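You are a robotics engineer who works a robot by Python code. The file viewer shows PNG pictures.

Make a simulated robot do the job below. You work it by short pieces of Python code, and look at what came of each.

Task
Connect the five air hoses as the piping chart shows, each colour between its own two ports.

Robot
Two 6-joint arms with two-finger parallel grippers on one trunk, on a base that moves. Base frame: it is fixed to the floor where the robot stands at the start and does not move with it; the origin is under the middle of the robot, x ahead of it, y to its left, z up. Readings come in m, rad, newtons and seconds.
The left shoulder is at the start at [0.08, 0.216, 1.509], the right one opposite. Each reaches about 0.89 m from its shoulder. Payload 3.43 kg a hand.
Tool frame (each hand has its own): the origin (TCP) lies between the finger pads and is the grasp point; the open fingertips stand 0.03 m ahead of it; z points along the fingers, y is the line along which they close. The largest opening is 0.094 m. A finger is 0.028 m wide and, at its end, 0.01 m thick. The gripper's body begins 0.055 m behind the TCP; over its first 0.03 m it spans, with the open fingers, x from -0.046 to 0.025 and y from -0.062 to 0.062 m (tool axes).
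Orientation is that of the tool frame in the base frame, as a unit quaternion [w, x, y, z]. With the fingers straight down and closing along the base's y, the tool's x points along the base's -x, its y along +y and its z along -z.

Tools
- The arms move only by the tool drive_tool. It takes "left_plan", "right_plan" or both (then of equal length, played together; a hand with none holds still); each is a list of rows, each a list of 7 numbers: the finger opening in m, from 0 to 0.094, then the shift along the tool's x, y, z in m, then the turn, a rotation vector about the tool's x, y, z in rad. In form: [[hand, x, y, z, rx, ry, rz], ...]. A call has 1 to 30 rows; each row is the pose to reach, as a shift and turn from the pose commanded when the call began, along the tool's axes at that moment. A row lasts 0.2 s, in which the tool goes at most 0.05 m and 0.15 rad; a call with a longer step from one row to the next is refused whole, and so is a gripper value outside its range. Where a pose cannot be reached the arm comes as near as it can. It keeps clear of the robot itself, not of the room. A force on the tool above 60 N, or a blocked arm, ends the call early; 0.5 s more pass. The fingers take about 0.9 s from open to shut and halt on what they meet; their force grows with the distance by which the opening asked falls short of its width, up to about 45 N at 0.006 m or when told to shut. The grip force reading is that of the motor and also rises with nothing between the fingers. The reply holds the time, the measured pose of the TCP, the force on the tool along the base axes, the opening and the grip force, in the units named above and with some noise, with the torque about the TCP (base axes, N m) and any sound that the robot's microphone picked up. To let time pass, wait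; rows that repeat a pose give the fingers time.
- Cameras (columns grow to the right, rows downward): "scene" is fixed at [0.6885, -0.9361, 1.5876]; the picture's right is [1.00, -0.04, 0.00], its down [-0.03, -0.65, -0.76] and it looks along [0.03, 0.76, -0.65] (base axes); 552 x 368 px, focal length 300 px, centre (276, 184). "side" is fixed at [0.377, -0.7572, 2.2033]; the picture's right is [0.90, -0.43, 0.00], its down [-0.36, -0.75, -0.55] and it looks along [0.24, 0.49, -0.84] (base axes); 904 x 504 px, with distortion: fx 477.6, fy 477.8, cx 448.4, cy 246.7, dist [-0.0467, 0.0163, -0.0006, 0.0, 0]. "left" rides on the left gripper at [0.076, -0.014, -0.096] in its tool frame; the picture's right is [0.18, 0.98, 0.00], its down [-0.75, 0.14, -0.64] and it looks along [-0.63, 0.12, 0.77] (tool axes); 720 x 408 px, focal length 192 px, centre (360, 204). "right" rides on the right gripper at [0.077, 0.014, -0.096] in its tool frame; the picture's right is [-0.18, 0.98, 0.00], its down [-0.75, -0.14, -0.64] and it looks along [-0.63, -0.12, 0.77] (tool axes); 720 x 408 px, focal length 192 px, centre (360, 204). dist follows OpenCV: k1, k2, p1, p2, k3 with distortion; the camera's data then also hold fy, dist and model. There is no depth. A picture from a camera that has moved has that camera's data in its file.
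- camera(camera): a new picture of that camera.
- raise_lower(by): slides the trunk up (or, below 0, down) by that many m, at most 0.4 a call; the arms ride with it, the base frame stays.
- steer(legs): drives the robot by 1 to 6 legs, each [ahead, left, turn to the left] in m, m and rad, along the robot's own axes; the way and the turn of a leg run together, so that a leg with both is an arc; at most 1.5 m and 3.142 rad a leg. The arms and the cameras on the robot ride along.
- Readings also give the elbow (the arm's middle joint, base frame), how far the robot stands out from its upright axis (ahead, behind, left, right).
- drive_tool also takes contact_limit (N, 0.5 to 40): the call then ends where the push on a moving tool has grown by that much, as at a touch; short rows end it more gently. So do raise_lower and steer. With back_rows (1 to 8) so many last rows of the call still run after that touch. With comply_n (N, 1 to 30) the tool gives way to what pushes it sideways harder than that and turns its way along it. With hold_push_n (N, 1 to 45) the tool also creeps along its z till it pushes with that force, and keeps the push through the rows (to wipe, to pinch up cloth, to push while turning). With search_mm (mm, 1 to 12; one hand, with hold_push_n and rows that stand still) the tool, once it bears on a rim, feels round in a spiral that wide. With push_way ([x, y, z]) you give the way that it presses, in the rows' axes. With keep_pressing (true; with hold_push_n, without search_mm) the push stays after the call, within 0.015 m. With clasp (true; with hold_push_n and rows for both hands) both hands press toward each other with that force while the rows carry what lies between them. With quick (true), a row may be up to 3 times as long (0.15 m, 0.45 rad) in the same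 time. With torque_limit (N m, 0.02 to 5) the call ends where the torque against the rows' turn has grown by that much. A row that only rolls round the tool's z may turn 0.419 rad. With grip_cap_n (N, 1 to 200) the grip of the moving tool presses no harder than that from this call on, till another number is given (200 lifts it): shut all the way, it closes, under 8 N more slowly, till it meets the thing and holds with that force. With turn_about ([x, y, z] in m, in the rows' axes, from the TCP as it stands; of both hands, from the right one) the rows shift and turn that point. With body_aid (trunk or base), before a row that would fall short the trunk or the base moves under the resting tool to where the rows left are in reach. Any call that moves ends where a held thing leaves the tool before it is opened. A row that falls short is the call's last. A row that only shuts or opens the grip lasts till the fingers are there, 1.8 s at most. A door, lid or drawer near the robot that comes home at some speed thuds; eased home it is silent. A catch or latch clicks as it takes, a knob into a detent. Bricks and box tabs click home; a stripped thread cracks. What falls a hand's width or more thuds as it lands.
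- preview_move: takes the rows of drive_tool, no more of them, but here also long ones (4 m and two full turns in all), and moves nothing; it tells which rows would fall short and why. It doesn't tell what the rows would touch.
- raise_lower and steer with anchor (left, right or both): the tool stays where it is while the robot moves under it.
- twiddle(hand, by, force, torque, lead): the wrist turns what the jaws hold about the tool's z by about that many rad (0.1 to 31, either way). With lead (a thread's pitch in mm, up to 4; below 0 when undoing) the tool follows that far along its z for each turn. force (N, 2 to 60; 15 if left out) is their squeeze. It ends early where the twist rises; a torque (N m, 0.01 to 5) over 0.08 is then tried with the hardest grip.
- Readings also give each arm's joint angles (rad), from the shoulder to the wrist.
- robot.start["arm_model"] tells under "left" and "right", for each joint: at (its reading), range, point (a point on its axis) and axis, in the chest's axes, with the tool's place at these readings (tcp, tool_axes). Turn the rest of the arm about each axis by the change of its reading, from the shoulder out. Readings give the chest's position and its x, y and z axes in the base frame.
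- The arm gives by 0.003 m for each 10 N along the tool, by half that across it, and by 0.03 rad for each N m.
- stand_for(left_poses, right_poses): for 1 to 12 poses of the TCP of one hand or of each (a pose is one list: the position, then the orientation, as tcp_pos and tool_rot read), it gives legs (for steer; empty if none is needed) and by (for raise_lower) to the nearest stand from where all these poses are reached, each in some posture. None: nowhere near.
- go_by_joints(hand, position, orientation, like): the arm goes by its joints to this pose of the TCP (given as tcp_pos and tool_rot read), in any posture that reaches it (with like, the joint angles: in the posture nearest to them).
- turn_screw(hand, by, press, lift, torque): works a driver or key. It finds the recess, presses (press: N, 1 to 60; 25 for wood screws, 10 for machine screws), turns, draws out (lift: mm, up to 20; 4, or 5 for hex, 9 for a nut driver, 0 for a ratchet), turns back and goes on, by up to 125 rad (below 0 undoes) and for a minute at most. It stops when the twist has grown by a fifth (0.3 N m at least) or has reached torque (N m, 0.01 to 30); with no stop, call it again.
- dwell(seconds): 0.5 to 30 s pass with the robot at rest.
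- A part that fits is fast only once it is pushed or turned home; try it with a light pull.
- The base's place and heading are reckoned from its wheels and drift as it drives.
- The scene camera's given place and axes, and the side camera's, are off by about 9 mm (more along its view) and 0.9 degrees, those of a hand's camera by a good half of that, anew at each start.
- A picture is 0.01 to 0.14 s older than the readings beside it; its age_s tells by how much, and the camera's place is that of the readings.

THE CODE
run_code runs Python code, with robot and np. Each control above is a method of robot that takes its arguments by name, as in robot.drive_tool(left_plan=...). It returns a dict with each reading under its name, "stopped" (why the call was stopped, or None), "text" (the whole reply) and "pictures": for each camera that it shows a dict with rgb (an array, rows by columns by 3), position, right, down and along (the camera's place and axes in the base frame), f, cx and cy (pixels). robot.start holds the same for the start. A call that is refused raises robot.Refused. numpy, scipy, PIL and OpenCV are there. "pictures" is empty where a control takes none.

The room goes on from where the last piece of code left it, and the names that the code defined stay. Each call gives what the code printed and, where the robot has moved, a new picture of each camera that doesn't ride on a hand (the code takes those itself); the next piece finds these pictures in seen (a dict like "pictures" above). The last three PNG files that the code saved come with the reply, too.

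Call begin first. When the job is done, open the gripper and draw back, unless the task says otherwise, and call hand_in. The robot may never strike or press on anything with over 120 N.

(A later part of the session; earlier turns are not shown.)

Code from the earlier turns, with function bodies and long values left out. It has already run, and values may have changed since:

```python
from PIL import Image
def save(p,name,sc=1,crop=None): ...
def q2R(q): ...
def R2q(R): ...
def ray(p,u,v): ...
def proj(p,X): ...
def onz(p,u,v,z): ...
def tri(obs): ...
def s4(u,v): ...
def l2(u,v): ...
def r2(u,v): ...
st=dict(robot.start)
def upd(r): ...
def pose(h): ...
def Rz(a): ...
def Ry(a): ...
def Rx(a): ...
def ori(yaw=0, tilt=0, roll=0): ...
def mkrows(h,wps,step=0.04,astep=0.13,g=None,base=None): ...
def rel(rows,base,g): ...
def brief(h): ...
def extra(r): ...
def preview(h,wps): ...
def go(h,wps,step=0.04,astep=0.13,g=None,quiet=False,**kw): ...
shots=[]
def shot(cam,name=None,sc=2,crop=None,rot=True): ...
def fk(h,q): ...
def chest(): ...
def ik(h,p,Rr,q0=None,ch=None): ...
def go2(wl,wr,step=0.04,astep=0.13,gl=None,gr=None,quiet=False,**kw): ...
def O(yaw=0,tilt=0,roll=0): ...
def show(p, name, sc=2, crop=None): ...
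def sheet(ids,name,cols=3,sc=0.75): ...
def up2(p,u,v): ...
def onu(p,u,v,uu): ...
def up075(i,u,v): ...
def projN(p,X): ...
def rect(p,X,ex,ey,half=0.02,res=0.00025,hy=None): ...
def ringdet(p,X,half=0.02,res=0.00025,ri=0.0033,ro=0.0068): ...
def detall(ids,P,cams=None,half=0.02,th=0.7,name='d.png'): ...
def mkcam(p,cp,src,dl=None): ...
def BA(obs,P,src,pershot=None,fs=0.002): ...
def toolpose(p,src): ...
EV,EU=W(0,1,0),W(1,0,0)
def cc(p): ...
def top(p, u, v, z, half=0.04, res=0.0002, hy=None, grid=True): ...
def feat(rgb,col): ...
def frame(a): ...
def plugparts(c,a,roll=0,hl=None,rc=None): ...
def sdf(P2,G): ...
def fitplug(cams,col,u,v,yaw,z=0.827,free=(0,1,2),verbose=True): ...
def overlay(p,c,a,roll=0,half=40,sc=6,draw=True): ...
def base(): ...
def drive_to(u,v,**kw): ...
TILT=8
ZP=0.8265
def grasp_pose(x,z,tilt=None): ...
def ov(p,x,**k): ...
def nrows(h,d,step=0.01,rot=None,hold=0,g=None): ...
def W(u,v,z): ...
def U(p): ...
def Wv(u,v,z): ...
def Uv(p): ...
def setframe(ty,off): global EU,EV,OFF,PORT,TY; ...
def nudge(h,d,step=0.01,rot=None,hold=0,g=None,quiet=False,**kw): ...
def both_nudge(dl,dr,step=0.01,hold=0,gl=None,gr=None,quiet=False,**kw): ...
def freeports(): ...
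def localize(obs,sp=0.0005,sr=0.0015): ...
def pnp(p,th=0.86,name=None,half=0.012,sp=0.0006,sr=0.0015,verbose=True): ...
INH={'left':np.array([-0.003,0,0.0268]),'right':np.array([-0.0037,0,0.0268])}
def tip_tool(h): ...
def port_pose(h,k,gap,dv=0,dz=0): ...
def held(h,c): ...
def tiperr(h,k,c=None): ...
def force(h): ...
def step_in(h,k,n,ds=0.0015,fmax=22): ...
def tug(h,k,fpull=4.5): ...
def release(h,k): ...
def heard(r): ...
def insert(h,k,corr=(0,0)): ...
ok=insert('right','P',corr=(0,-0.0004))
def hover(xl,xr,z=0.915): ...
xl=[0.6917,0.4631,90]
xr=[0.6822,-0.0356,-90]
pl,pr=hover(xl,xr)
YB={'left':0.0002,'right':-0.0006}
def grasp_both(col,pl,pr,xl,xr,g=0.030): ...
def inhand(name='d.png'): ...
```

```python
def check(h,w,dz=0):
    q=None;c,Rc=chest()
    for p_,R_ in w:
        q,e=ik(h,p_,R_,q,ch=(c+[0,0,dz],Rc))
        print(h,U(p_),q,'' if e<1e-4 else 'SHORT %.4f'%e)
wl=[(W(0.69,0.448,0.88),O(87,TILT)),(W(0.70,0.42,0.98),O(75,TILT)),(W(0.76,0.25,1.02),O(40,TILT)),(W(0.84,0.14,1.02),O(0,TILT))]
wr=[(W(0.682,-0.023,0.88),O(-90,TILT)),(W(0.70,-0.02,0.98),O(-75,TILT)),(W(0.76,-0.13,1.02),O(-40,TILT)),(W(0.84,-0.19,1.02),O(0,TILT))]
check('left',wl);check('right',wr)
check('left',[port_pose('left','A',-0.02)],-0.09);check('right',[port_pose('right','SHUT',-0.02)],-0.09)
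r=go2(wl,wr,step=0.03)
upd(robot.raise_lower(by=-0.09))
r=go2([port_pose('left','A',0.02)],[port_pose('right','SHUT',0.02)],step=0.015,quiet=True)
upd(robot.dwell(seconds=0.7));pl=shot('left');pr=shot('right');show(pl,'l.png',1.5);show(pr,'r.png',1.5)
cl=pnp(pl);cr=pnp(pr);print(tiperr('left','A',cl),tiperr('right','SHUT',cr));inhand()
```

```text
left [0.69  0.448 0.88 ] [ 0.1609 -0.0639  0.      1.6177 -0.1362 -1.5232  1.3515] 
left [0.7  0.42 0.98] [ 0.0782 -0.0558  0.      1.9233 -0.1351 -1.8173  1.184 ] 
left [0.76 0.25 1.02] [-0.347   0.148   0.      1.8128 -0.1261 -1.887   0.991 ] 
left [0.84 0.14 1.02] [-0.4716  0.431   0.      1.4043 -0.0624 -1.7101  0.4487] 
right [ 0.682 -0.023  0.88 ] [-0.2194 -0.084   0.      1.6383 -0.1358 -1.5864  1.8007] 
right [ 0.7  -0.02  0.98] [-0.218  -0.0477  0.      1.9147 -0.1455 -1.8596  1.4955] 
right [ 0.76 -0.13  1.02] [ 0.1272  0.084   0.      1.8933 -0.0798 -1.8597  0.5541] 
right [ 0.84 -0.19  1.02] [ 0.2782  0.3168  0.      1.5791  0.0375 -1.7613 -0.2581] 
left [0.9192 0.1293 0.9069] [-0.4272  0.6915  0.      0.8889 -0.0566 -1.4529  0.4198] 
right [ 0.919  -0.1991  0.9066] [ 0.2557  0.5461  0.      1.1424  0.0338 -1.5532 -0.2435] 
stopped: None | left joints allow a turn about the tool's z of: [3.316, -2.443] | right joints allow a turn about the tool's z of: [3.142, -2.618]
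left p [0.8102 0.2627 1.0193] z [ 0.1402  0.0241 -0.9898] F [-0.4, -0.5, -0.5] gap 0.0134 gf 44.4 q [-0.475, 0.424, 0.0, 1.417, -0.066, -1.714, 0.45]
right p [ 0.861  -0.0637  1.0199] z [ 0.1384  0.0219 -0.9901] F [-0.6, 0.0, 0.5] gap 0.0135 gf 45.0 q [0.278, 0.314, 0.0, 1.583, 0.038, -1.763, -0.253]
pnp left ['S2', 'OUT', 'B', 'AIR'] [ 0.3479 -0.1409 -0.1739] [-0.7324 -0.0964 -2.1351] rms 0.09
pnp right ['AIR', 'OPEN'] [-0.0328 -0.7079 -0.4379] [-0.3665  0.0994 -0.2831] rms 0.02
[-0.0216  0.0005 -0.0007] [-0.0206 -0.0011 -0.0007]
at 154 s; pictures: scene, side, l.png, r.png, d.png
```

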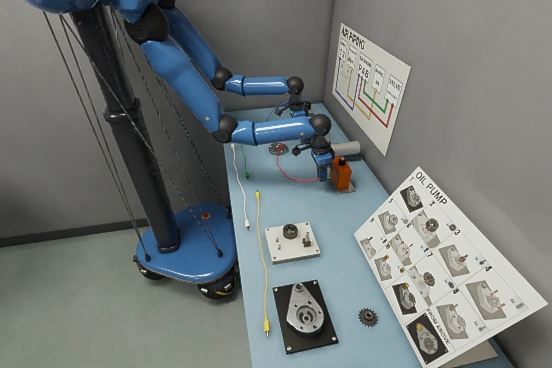

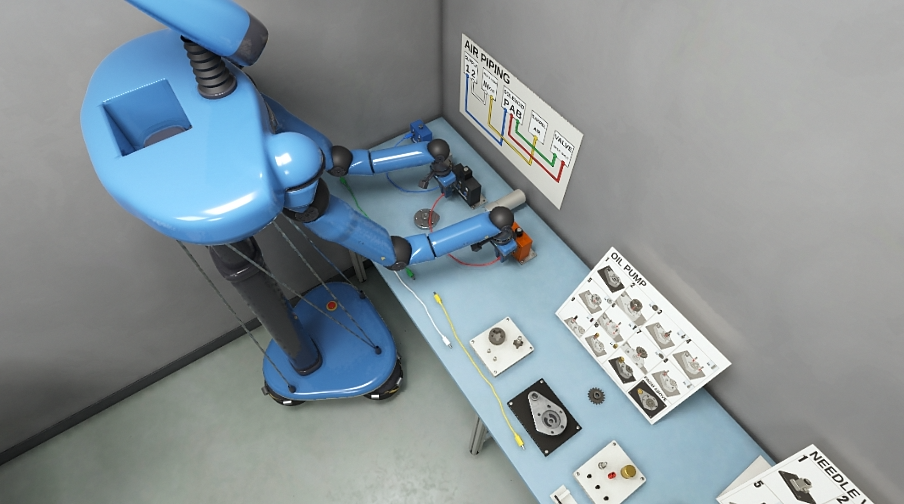

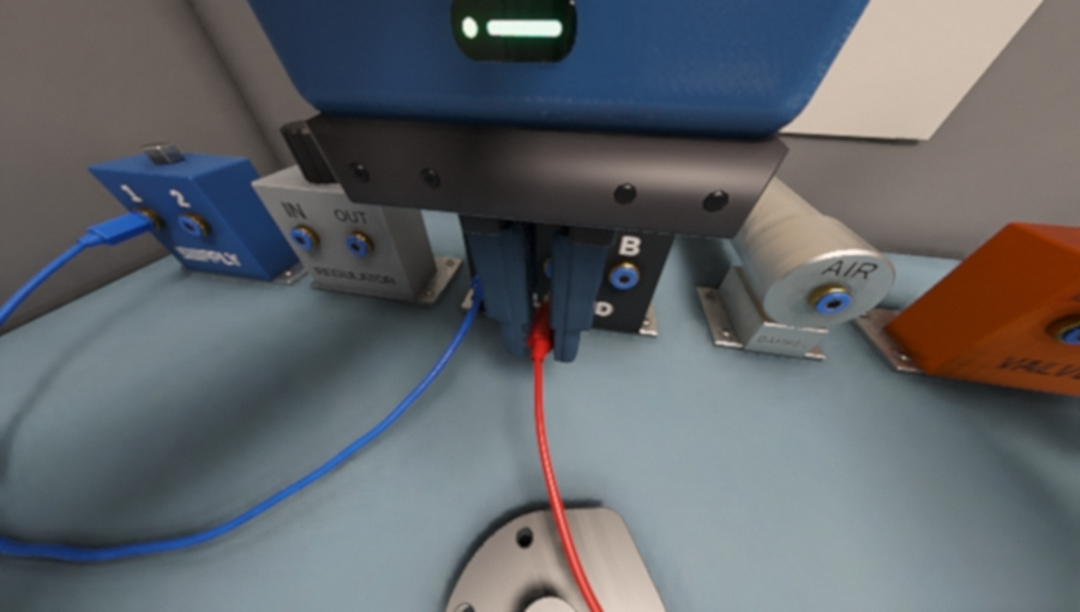

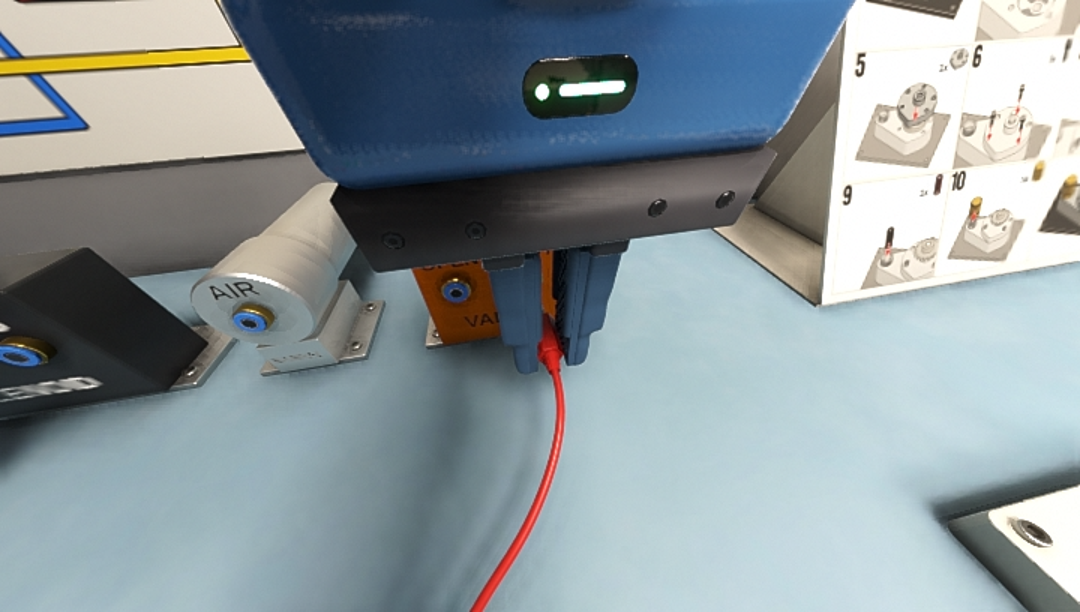

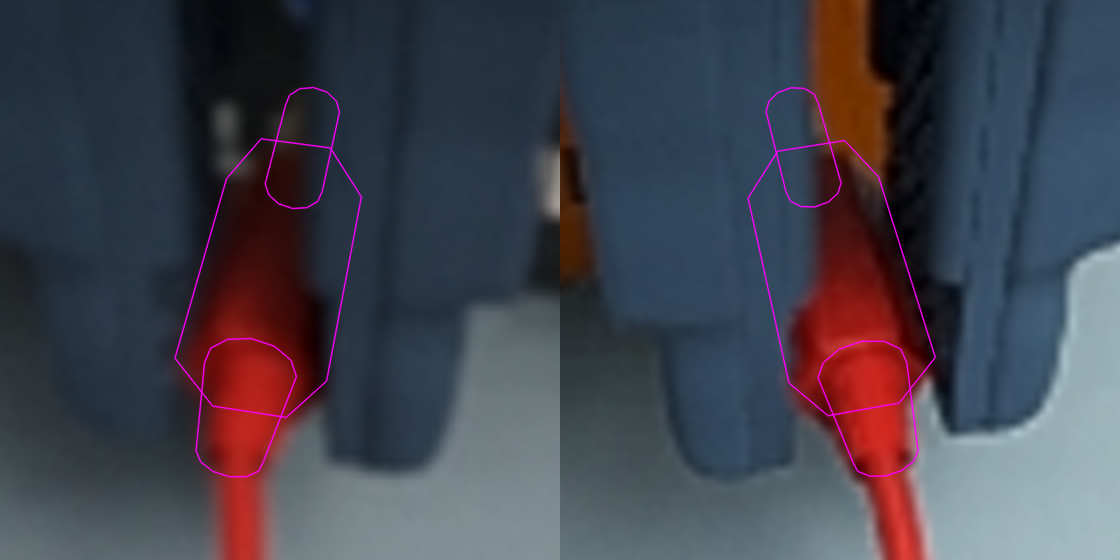

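```python
a,b=cc(shots[1]),cc(shots[2])
s1,_=tri([up2(a,1145,535),up2(b,383,540)]);s2,_=tri([up2(a,830,498),up2(b,50,606)]);print('coil screw',U(s1),'knob',U(s2))
t,Rt=port_pose('left','A',-0.014);low=U(t+Rt@[-0.046,0,-0.055]);print('body corner',low)
assert low[2]>max(U(s1)[2],U(s2)[2])+0.004 or low[0]<0.955
ok=insert('left','A',corr=(0,0.0002));print(ok)
if ok:
    release('left','A')
    ok=insert('right','SHUT',corr=(0,0.0002));print(ok)
    if ok: release('right','SHUT')
```

```text
coil screw [0.9631 0.1296 0.9574] knob [0.9632 0.2955 0.9517]
body corner [0.9511 0.1293 0.9678]
pnp left ['S2', 'OUT', 'B', 'AIR'] [ 0.3304 -0.1438 -0.1978] [-0.9943 -0.1219 -1.9416] rms 0.06
before [-21.6   0.5  -0.7]
pnp left ['S2', 'OUT', 'B', 'AIR'] [ 1.0466 -0.3282 -0.5335] [-1.6346 -0.2451 -1.6237] rms 0.12
near [-3.  -0.4  0.1] [-0.7  0.1  0.6]
0 [-1.   0.2  0.9] [ 1.1 -0.2 -0.6] 0.0134 
1 [-0.8 -0.1  0.2] [-1.6  0.7  0.9] 0.0134 
2 [-0.6  0.1  0.1] [-4.9  1.7  2.2] 0.0134 
3 [3.  0.6 0.7] [-4.4  1.   1.8] 0.0134 
4 [3.  0.7 0.7] [-4.3  1.6  0.7] 0.0134 
5 [ 6.1 -0.1  0.5] [-3.7  1.2  1.5] 0.0134 
6 [7.6 1.8 1.1] [-7.8  0.3  1.8] 0.0134 
7 [8.1 0.6 1. ] [-9.8 -0.2  1.9] 0.0134 
8 [8.1 1.5 1. ] [-13.2   2.3   2.4] 0.0134 
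9 [8.5 0.4 1.5] [-16.2   1.4   0.3] 0.0134 
10 [13.   0.7  0.5] [-11.2  -0.8   0.5] 0.0134 heard: snap
11 [13.1  0.7  0.6] [-14.5   0.8   1.8] 0.0134 
tug [13.2  0.8  0.6] [-8.6  0.5 -0.1] 
tug [13.2  0.7  0.7] [-2.4 -1.6 -2. ] 
tug [13.2  0.8  0.7] [-0.8  1.3 -1.4] 
tug [13.2  0.8  0.7] [ 2.5 -0.6 -0.7] 
tug [13.1  0.7  0.7] [ 2.8 -1.7 -2.7] 
tug [13.2  0.7  0.8] [ 9.6 -1.5 -5.6] 
True
left U [0.9127 0.1301 0.9077] F [0.6 0.4 0.2] gap 0.0283 gf 0.0 | 
left U [0.8988 0.1296 0.954 ] F [0.3 0.2 0.2] gap 0.0283 gf 0.0 | 
pnp right ['AIR', 'OPEN'] [ 0.1345 -0.6595 -0.0855] [ 0.4183  0.0718 -0.7526] rms 0.04
before [-20.7  -1.1  -0.9]
pnp right ['AIR', 'OPEN'] [-0.3578  0.1532 -0.1357] [ 0.6294  0.1799 -0.2456] rms 0.05
near [-4.6  0.  -0.7] [0.2 0.7 0. ]
0 [-1.4  2.   1.1] [ 0.3 -0.5 -0.7] 0.0135 
1 [1.3 0.2 1.2] [-0.3  0.3 -0.5] 0.0135 
2 [3.4 1.1 1.5] [0.4 0.1 1.3] 0.0135 
3 [ 3.3 -0.   2.2] [-0.6 -1.6  0.2] 0.0135 
4 [ 3.3 -0.   1.9] [-4.4 -1.2 -0.5] 0.0135 
5 [6.  0.9 1.5] [-5.9 -0.5  0.6] 0.0135 
6 [7.4 0.4 1.1] [-3.7 -0.3 -1.1] 0.0135 
7 [7.7 0.3 1.1] [-6.9 -0.8  2. ] 0.0135 
8 [11.2  0.4  0.5] [-10.1  -0.1   2.3] 0.0135 
9 [9.2 0.2 2.1] [-11.7  -0.2   2.7] 0.0135 
10 [9.6 0.3 2. ] [-14.5   0.9   0.7] 0.0135 
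11 [15.6 -0.6  1.7] [-11.2  -0.1  -0.4] 0.0135 heard: snap
12 [15.9 -0.6  1.7] [-15.1  -0.8   0.6] 0.0135 
tug [15.2 -0.6  1.7] [-9.5 -0.9 -0.9] 
tug [15.2 -0.4  1.8] [-2.2 -1.8 -1.8] 
tug [15.2 -0.5  1.8] [-1.6 -2.4 -1.7] 
tug [15.3 -0.5  1.9] [ 4.9 -1.8 -2.8] 
True
right U [ 0.9137 -0.1983  0.909 ] F [ 0.1  0.1 -0.4] gap 0.0283 gf 0.1 | 
right U [ 0.9016 -0.1992  0.9542] F [ 0.1 -0.6  0.2] gap 0.0283 gf 0.1 |
at 195 s; pictures: scene, side
```

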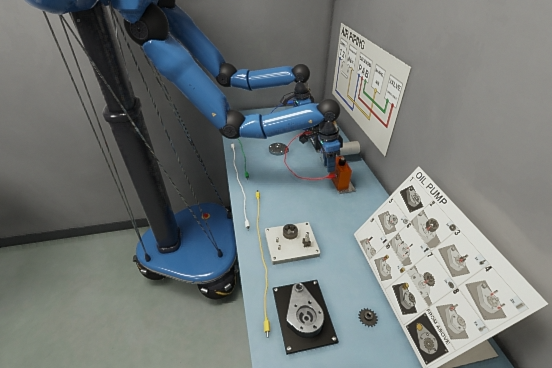

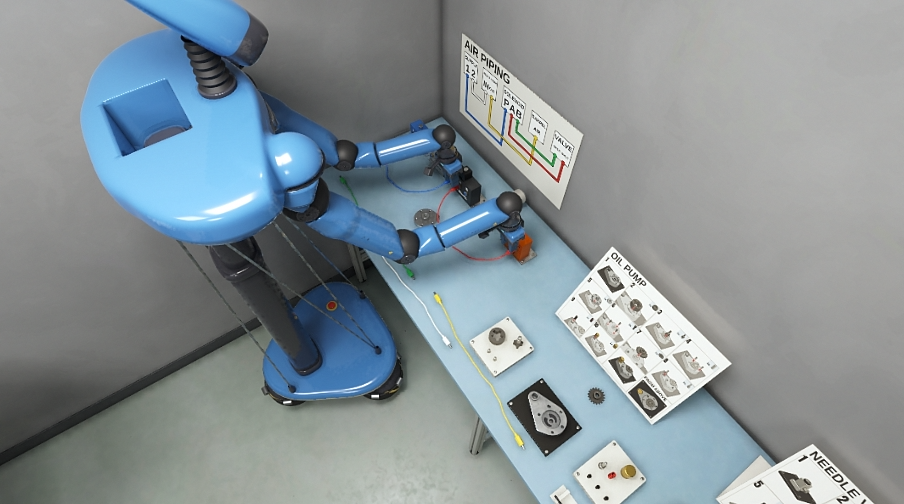

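```python
r=go2([(W(0.82,0.22,0.97),O(15,TILT))],[(W(0.82,-0.15,0.97),O(-15,TILT))],quiet=True)
upd(robot.raise_lower(by=0.10))
xl=[0.615,0.445,90];xr=[0.612,-0.056,-90]
pl,pr=hover(xl,xr)
```

```text
[0.6147 0.4371 0.9159] [ 0.6118 -0.0479  0.9166]
at 202 s; pictures: scene, side, d.png, l.png, r.png
```

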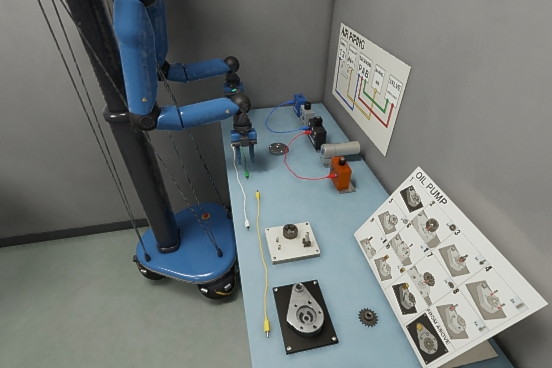

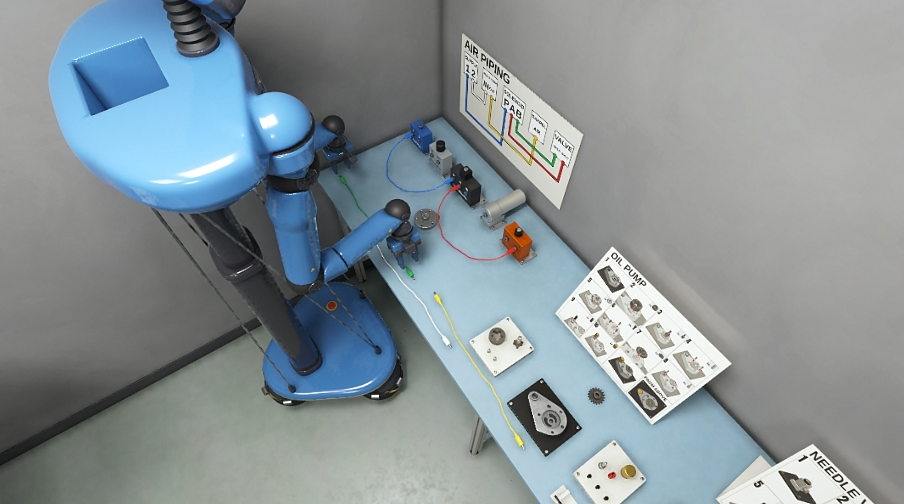

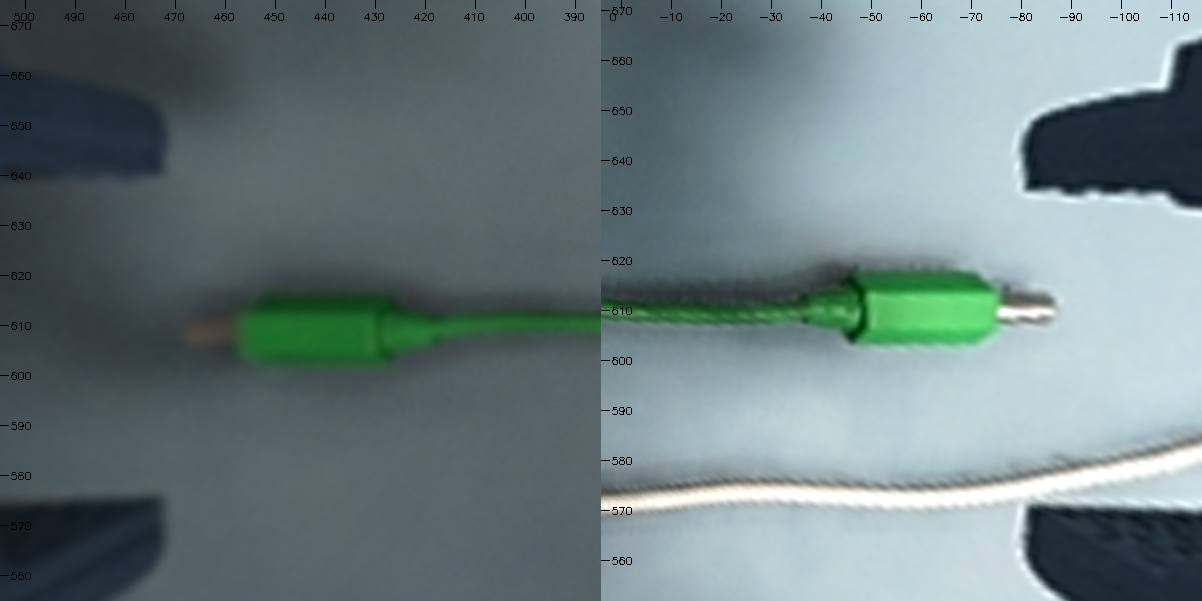

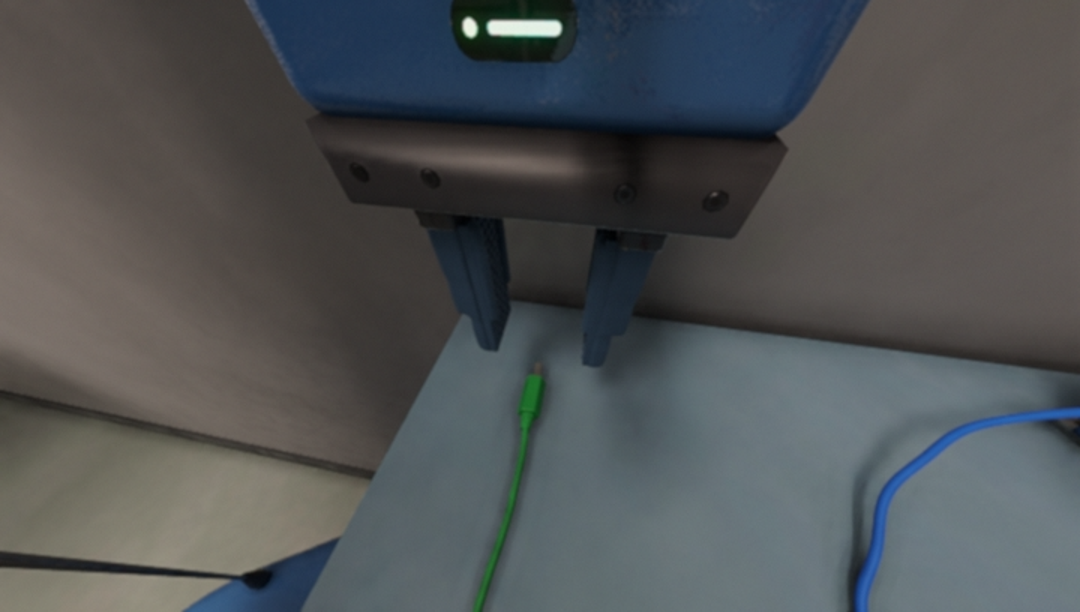

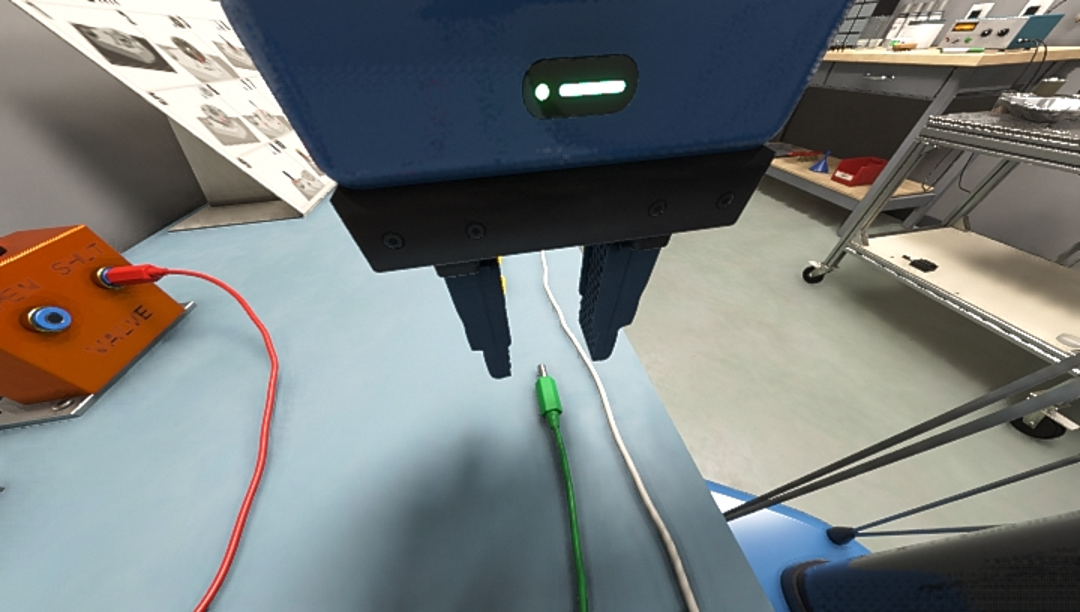

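```python
X=grasp_both('green',pl,pr,[0.609,0.441,91],[0.6105,-0.059,-90],g=0.028)
```

```text
green [ 0.609   0.4403 91.2324  0.8265  0.0125  0.0071] ncc 0.988
green [  0.6104  -0.0587 -89.1668   0.8265   0.0125   0.0071] ncc 0.956
green [ 0.6098  0.4408 90.8724  0.8265  0.0125  0.0071] ncc 0.959
left shift [-1.5371 -1.0285 -0.0006]
left touch [0.6097 0.4325 0.8516] True
green [ 0.6092  0.4404 91.0283  0.8261  0.0125  0.0071] ncc 0.948
left plug in tool [-0.0041  0.0002  0.027 ] [-0.9904 -0.0014  0.1379]
green [  0.6097  -0.0587 -89.4174   0.8265   0.0125   0.0071] ncc 0.959
right shift [ 0.5236  2.1773 -0.0022]
right touch [ 0.6096 -0.0508  0.8513] True
green [  0.6091  -0.0598 -89.2193   0.8258   0.0125   0.0071] ncc 0.961
right plug in tool [-0.0049 -0.0001  0.0272] [-0.9904  0.001   0.1385]
left U [0.6094 0.4331 0.8519] F [ 0.8  0.3 -0.6] gap 0.0134 gf 44.7
right U [ 0.6098 -0.0503  0.8519] F [ 0.8 -0.8 -0.1] gap 0.0136 gf 45.0
stop None
at 215 s; pictures: scene, side, d.png
```

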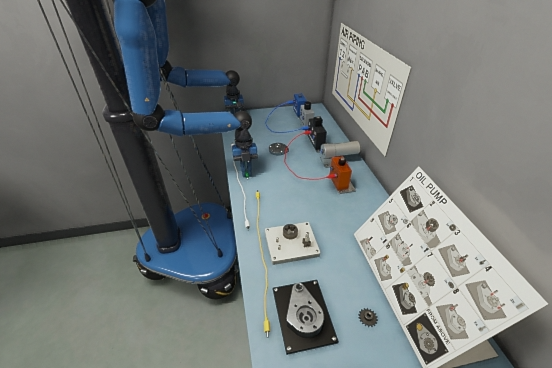

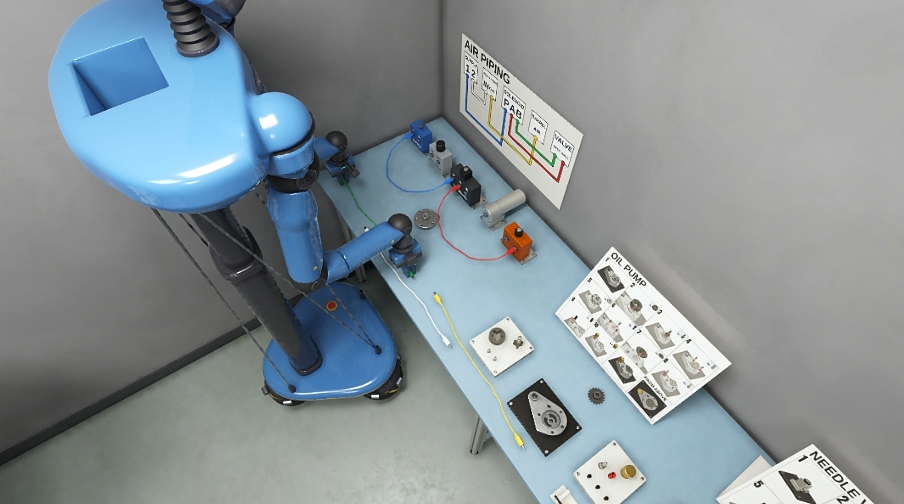

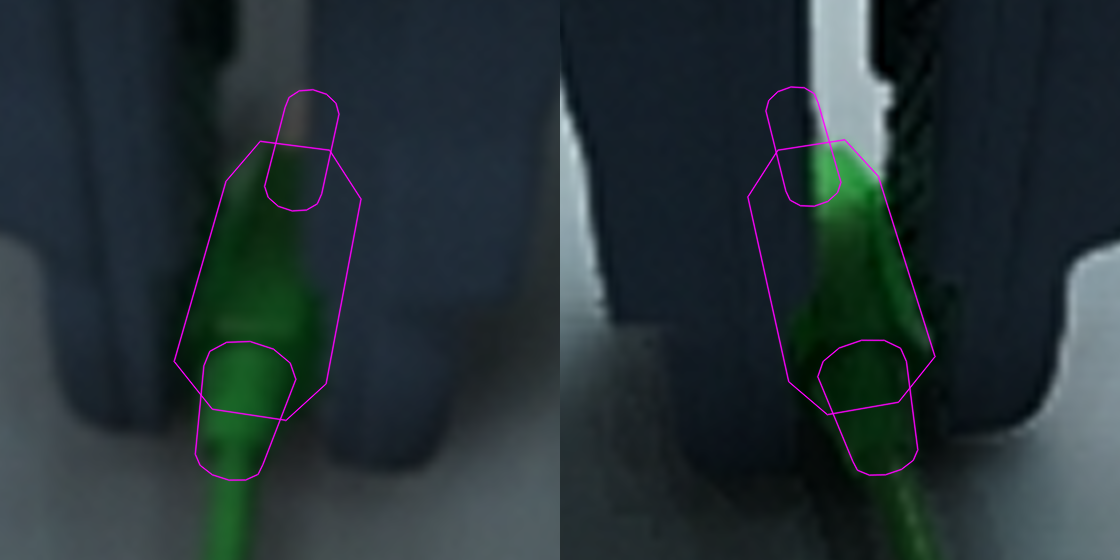

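```python
for h in INH: INH[h][2]=0.0261
wl=[(W(0.612,0.427,0.88),O(90,TILT)),(W(0.65,0.40,0.98),O(75,TILT)),(W(0.75,0.23,1.02),O(40,TILT)),(W(0.84,0.10,1.035),O(0,TILT))]
wr=[(W(0.612,-0.046,0.88),O(-90,TILT)),(W(0.65,-0.04,0.98),O(-75,TILT)),(W(0.75,-0.12,1.02),O(-40,TILT)),(W(0.84,-0.155,1.035),O(0,TILT))]
check('left',wl);check('right',wr)
check('left',[port_pose('left','B',-0.02)],-0.11);check('right',[port_pose('right','OPEN',-0.02)],-0.11)
r=go2(wl,wr,step=0.03,quiet=True)
upd(robot.raise_lower(by=-0.07))
r=go2([(W(0.87,0.088,0.96),O(0,TILT))],[(W(0.87,-0.152,0.96),O(0,TILT))],step=0.015,quiet=True)
upd(robot.raise_lower(by=-0.045))
r=go2([port_pose('left','B',0.02)],[port_pose('right','OPEN',0.02)],step=0.015,quiet=True);print(heard(r))
upd(robot.dwell(seconds=0.7));pl=shot('left');pr=shot('right');show(pl,'l.png',1.5);show(pr,'r.png',1.5)
cl=pnp(pl);cr=pnp(pr);print(tiperr('left','B',cl),tiperr('right','OPEN',cr));inhand()
```

```text
left [0.612 0.427 0.88 ] [ 0.1341 -0.2774  0.      1.7894 -0.1385 -1.4926  1.4358] 
left [0.65 0.4  0.98] [ 0.0259 -0.2027  0.      2.0406 -0.1368 -1.7947  1.2393] 
left [0.75 0.23 1.02] [-0.4019  0.1338  0.      1.8056 -0.1294 -1.8722  1.047 ] 
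left [0.84  0.1   1.035] [-0.5399  0.4875  0.      1.3358 -0.0708 -1.7024  0.5159] 
right [ 0.612 -0.046  0.88 ] [-0.1974 -0.2819  0.      1.7928 -0.1366 -1.5404  1.7849] 
right [ 0.65 -0.04  0.98] [-0.1924 -0.1995  0.      2.0377 -0.1441 -1.8275  1.4745] 
right [ 0.75 -0.12  1.02] [ 0.101   0.0466  0.      1.9125 -0.0825 -1.8434  0.5807] 
right [ 0.84  -0.155  1.035] [ 0.2021  0.297   0.      1.6311  0.0272 -1.791  -0.1839] 
left [0.9195 0.0872 0.9073] [-0.4909  0.7662  0.      0.7904 -0.0648 -1.433   0.4854] 
right [ 0.9189 -0.1511  0.9071] [ 0.1663  0.5123  0.      1.2387  0.0217 -1.6131 -0.1535] 

pnp left ['AIR'] [-0.1508 -0.3495  0.1135] [-0.1337 -0.0346 -0.2262] rms 0.01
pnp right ['B', 'AIR'] [-0.4999 -0.1292 -0.7395] [ 0.15    0.3384 -0.1952] rms 0.07
[-0.0202 -0.0006  0.0002] [-0.0208 -0.0005 -0.0007]
at 224 s; pictures: scene, side, l.png, r.png, d.png
```

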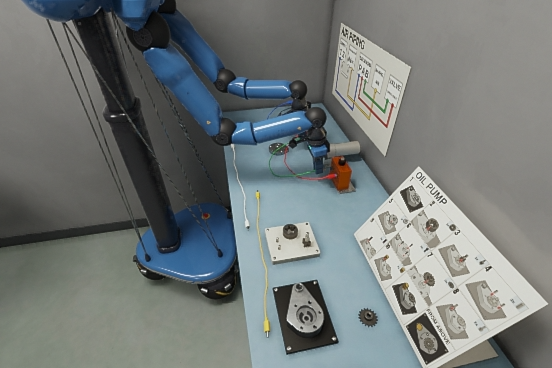

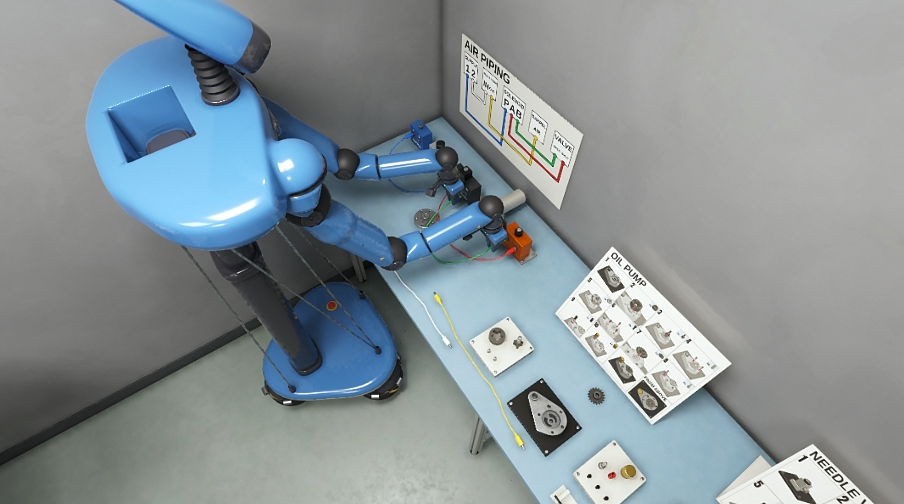

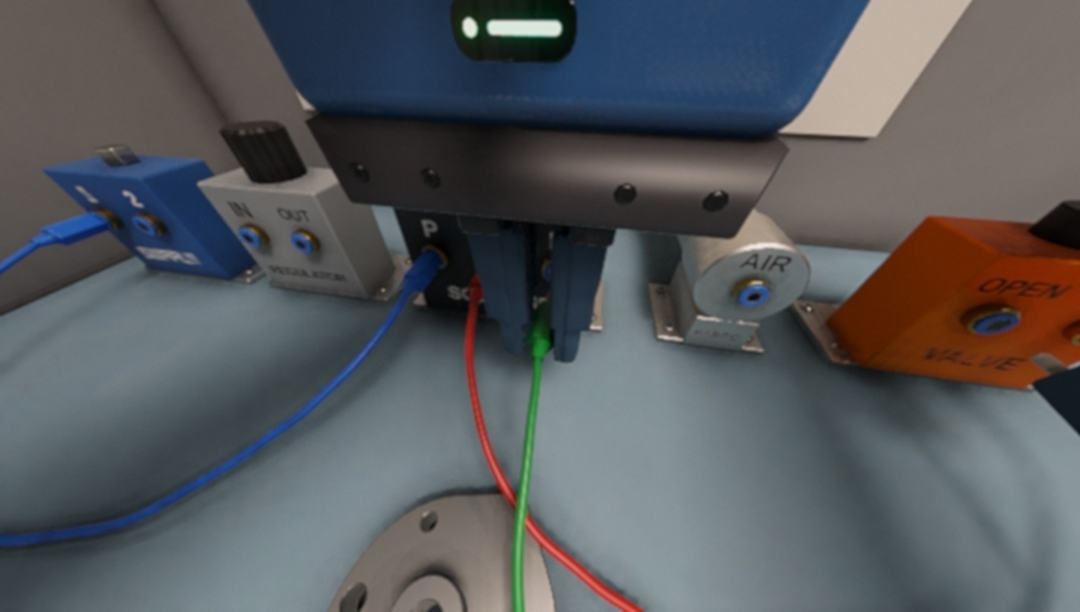

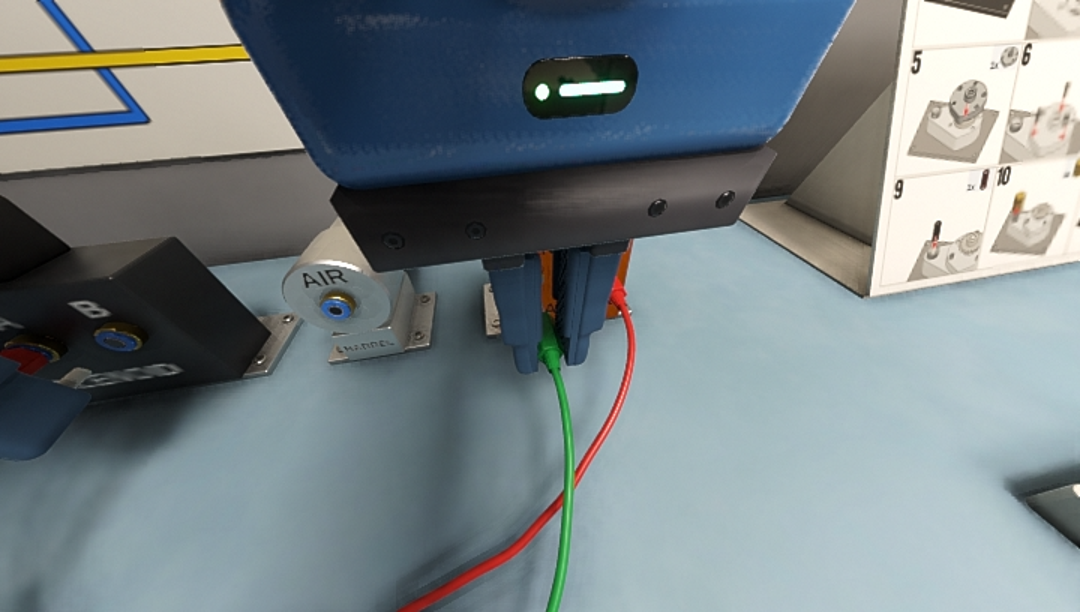

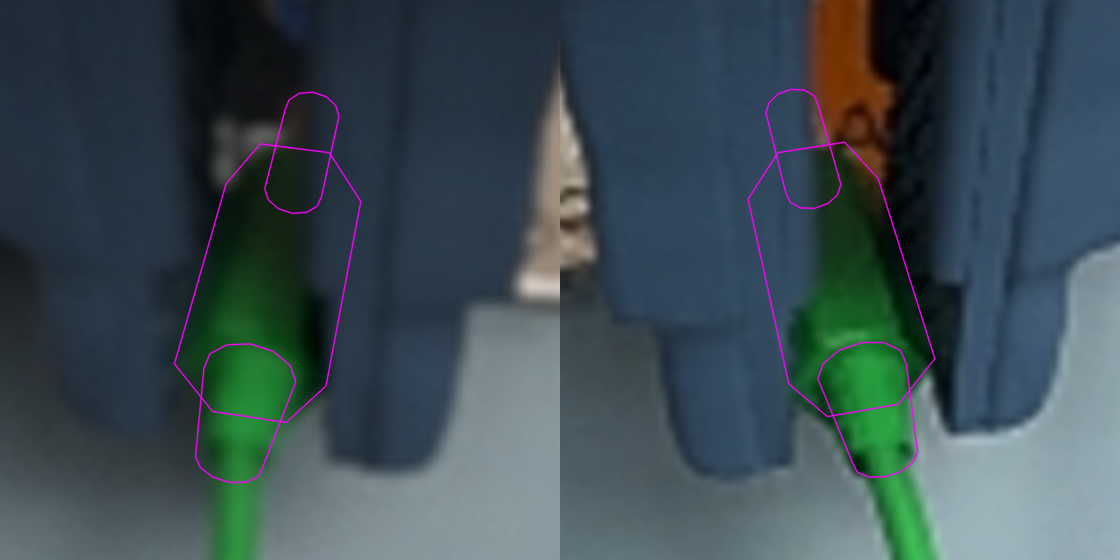

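```python
ok=insert('left','B',corr=(0.0003,0.0002));print(ok)
if ok:
    release('left','B')
    ok=insert('right','OPEN',corr=(0,0.0002));print(ok)
    if ok: release('right','OPEN')
```

```text
pnp left ['AIR'] [-0.1508 -0.3495  0.1135] [-0.1337 -0.0346 -0.2262] rms 0.01
before [-20.2  -0.6   0.2]
pnp left ['AIR'] [-0.2217  0.4185 -0.7021] [ 0.5177  0.2686 -0.0645] rms 0.03
near [-3.8  0.6  0.1] [-0.7  0.2 -0.1]
0 [-2.3  1.1  1.8] [-0.4 -0.6  0.3] 0.0134 
1 [0.5 0.8 0.9] [ 0.2  0.6 -0.6] 0.0134 
2 [1.9 0.6 0.1] [-1.4  1.6 -1.1] 0.0134 
3 [ 2.1 -0.2  0.7] [-4.2 -0.3 -0.1] 0.0134 
4 [ 3.3  1.2 -0.8] [-6.1 -0.4  0.9] 0.0134 
5 [ 6.2  0.3 -0.2] [-3.8 -0.3  1.4] 0.0134 
6 [ 6.6  0.5 -1. ] [-8.5  1.8  1.9] 0.0134 
7 [7.2 1.  0.7] [-10.9   0.4   1.1] 0.0134 
8 [7.2 2.  0.5] [-12.6   1.2   0.5] 0.0134 
9 [7.8 2.1 0.5] [-13.9  -0.9   2.6] 0.0134 
10 [12.9  1.9  0.5] [-11.2  -1.5  -0.4] 0.0134 heard: snap
11 [13.3  1.9  0.6] [-15.2   1.1  -0.4] 0.0134 
tug [13.6  1.9  0.6] [-10.    1.6   0.8] 
tug [13.6  1.8  0.6] [-2.8 -0.5 -1.3] 
tug [13.6  1.8  0.6] [-0.9 -0.5 -2.1] 
tug [13.6  1.8  0.7] [ 1.1  0.4 -2.4] 
tug [13.6  1.9  0.6] [ 6.3 -1.7 -3.2] 
True
left U [0.9119 0.0882 0.9074] F [-0.7  0.1 -0.5] gap 0.0284 gf 0.1 | 
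left U [0.8997 0.0866 0.9541] F [0.2 0.2 0.6] gap 0.0284 gf 0.0 | 
pnp right ['AIR'] [-0.456  -0.1179 -0.7262] [-0.5686  0.2214  0.2944] rms 0.03
before [-20.5  -0.   -0.5]
pnp right ['AIR'] [-0.5948 -0.2711 -1.0209] [-0.7556  0.1941  0.3659] rms 0.04
near [-3.7  0.2 -0.7] [-0.6  0.4  0.9]
0 [-3.   1.3  0.2] [ 0.3 -0.1 -0.4] 0.0136 
1 [0.2 0.4 0.6] [ 0.3 -1.   0.8] 0.0136 
2 [1.8 1.4 0.2] [-1.5 -0.7 -0.3] 0.0136 
3 [ 3.9  0.7 -0.1] [-2.5 -0.5 -3. ] 0.0136 
4 [ 4.4 -0.1  0.1] [-5.6 -1.  -1.4] 0.0136 
5 [ 6.  -0.2  1.5] [-4.  -0.5  0.1] 0.0136 
6 [ 6.5 -0.2  1.4] [-6.  -0.8  0.6] 0.0136 
7 [8.9 0.3 0.1] [-9.5 -0.2  1.9] 0.0136 
8 [10.2  0.6 -0.8] [-12.6   0.1  -0.4] 0.0136 
9 [ 9.6 -0.4  0.9] [-16.6   1.2  -0.1] 0.0136 
10 [14.6  0.3 -0.3] [-11.7   0.2  -0.7] 0.0136 heard: snap
11 [14.6  0.3 -0.4] [-14.2   0.1   1.2] 0.0136 
tug [14.8  0.2 -0.3] [-7.7  1.   0.9] 
tug [14.8  0.2 -0.4] [-1.1 -0.2 -0.4] 
tug [14.8  0.4 -0.3] [ 2.  -1.1  0.6] 
tug [13.7 -0.1 -0.7] [ 3.5 -0.7  1.7] 
True
right U [ 0.9139 -0.1513  0.9078] F [0.4 0.7 0.5] gap 0.0287 gf 0.0 | 
right U [ 0.9003 -0.1501  0.9546] F [-0.5 -0.2  0. ] gap 0.0287 gf 0.1 |
at 262 s; pictures: scene, side
```

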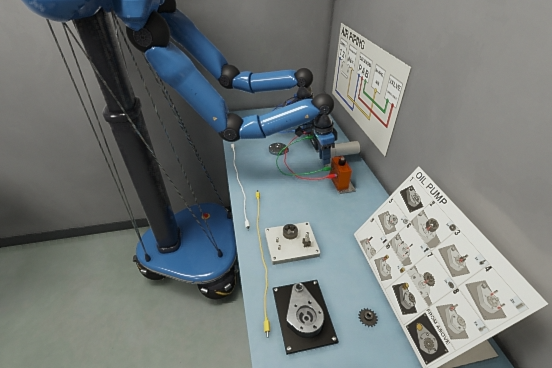

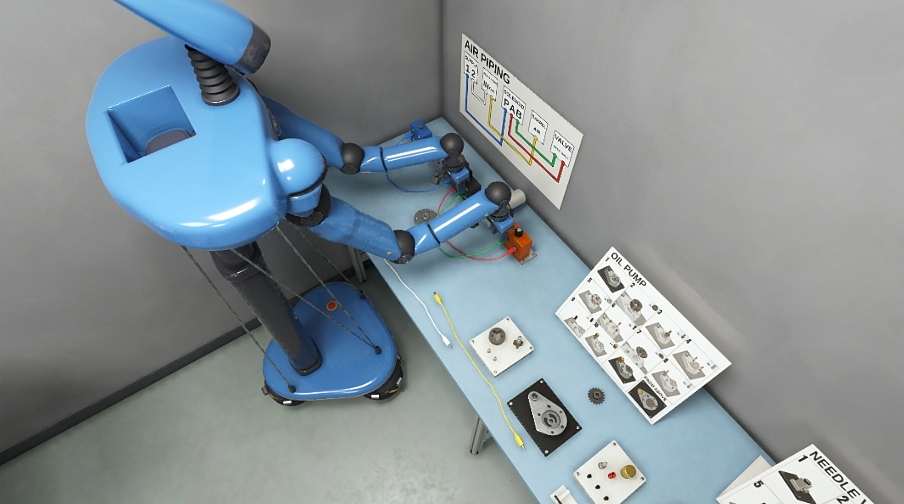

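```python
r=go2([(W(0.84,0.16,0.97),O(0,TILT))],[(W(0.84,-0.13,0.97),O(0,TILT))],quiet=True)
upd(robot.raise_lower(by=0.115))
r=go2([(W(0.70,0.36,1.0),O(30,TILT))],[(W(0.70,-0.10,1.0),O(-30,TILT))],quiet=True)
drive_to(0.23,-0.42)
xl=[0.634,-0.185,80];xr=[0.577,-0.678,-95]
pl,pr=hover(xl,xr,z=0.925)
```

```text
steer: None  (array([ 0.2207, -0.4129]), np.float64(-0.5566579898941404)) [0.2793, -0.3785, 1.4959]
[ 0.6319 -0.1925  0.9245] [ 0.5782 -0.6706  0.9267]
at 274 s; pictures: scene, side, d.png, l.png, r.png
```

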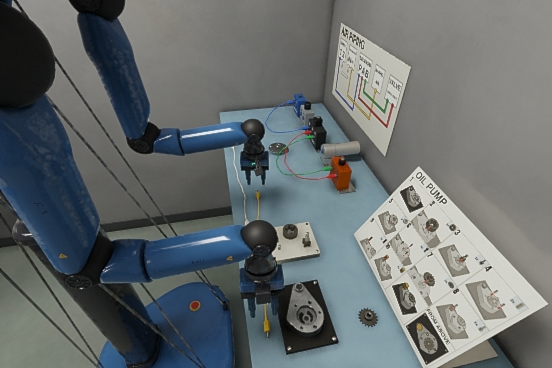

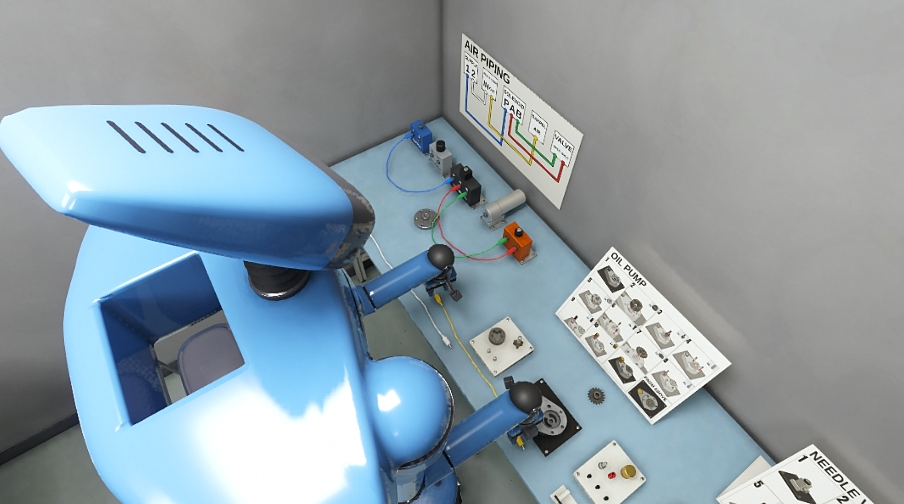

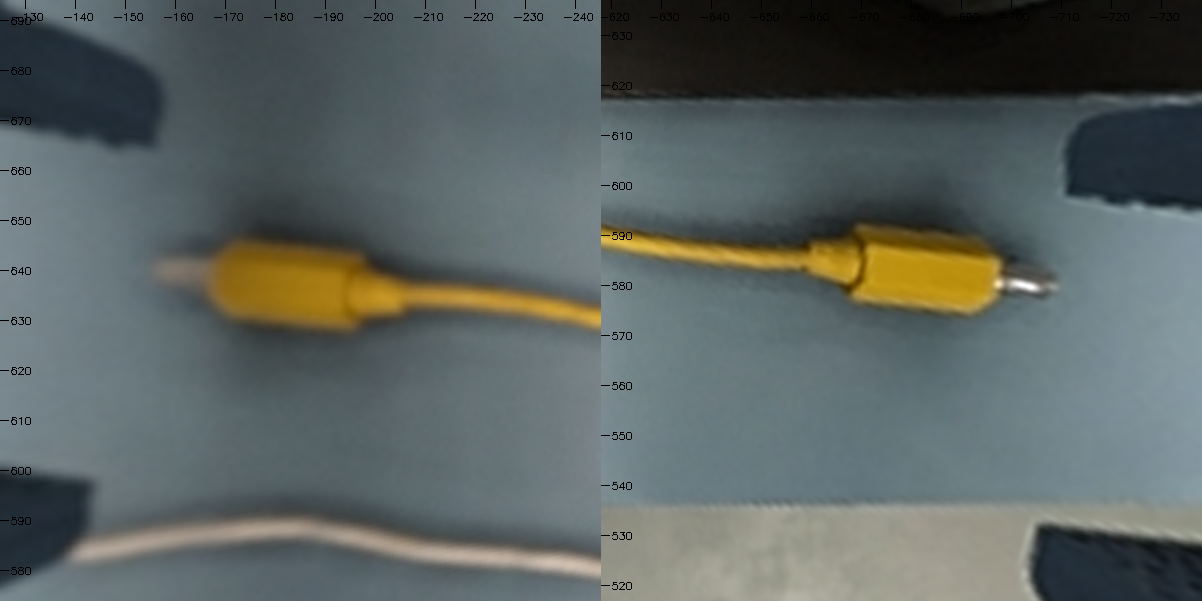

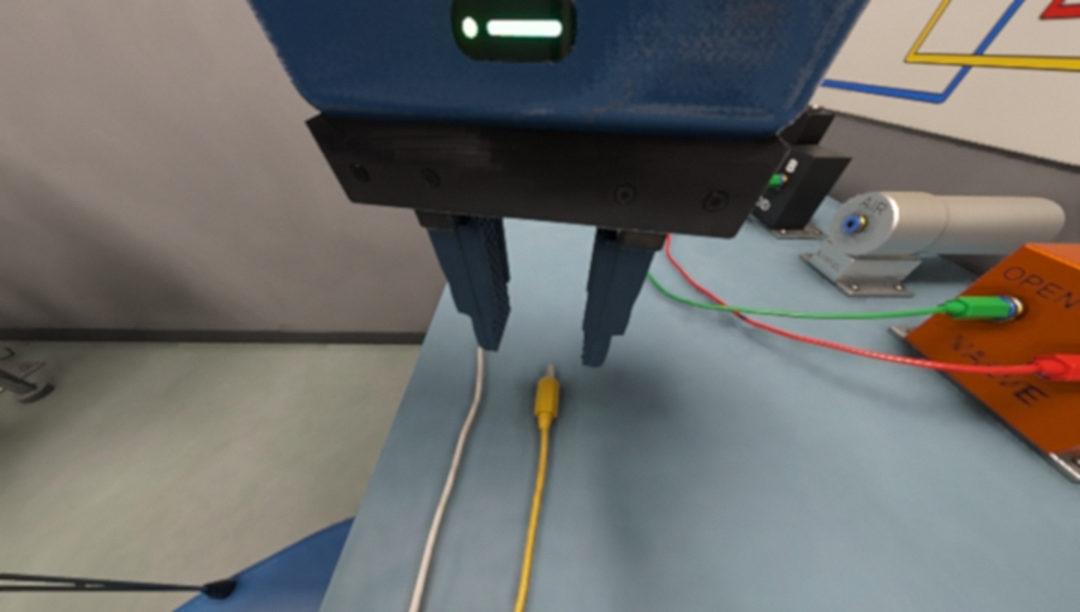

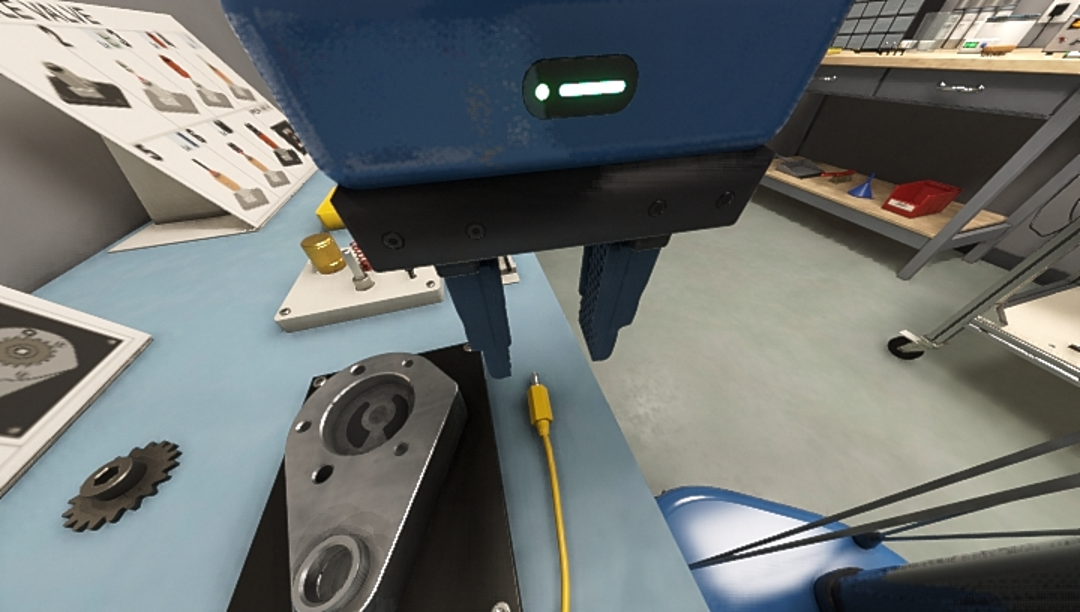

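```python
X=grasp_both('yellow',pl,pr,[0.6375,-0.183,84],[0.583,-0.682,-95],g=0.026)
```

```text
yellow [ 0.6371 -0.1844 84.7576  0.8265  0.0125  0.0071] ncc 0.982
yellow [  0.5833  -0.6808 -95.9001   0.8265   0.0125   0.0071] ncc 0.977
yellow [ 0.6369 -0.1842 83.9746  0.8265  0.0125  0.0071] ncc 0.962
left shift [-1.2792 -2.2425 -0.0004]
left touch [ 0.6359 -0.1942  0.8516] True
yellow [ 0.6374 -0.1836 83.9375  0.8267  0.0125  0.0071] ncc 0.948
left plug in tool [-0.0066  0.0002  0.0273] [-0.9908 -0.0157  0.1341]
yellow [  0.5834  -0.6802 -94.6923   0.8265   0.0125   0.0071] ncc 0.946
right shift [ 1.0847 -0.0889 -0.0004]
right touch [ 0.5847 -0.6707  0.8513] True
yellow [  0.5823  -0.6807 -94.6984   0.8253   0.0125   0.0071] ncc 0.941
right plug in tool [-0.0051  0.0001  0.0272] [-0.9897  0.0232  0.1415]
left U [ 0.6367 -0.1933  0.8534] F [ 0.4  0.  -0.8] gap 0.0132 gf 44.2
right U [ 0.5837 -0.6712  0.8519] F [-0.7  0.1  0.1] gap 0.0134 gf 44.2
stop None
at 286 s; pictures: scene, side, d.png
```

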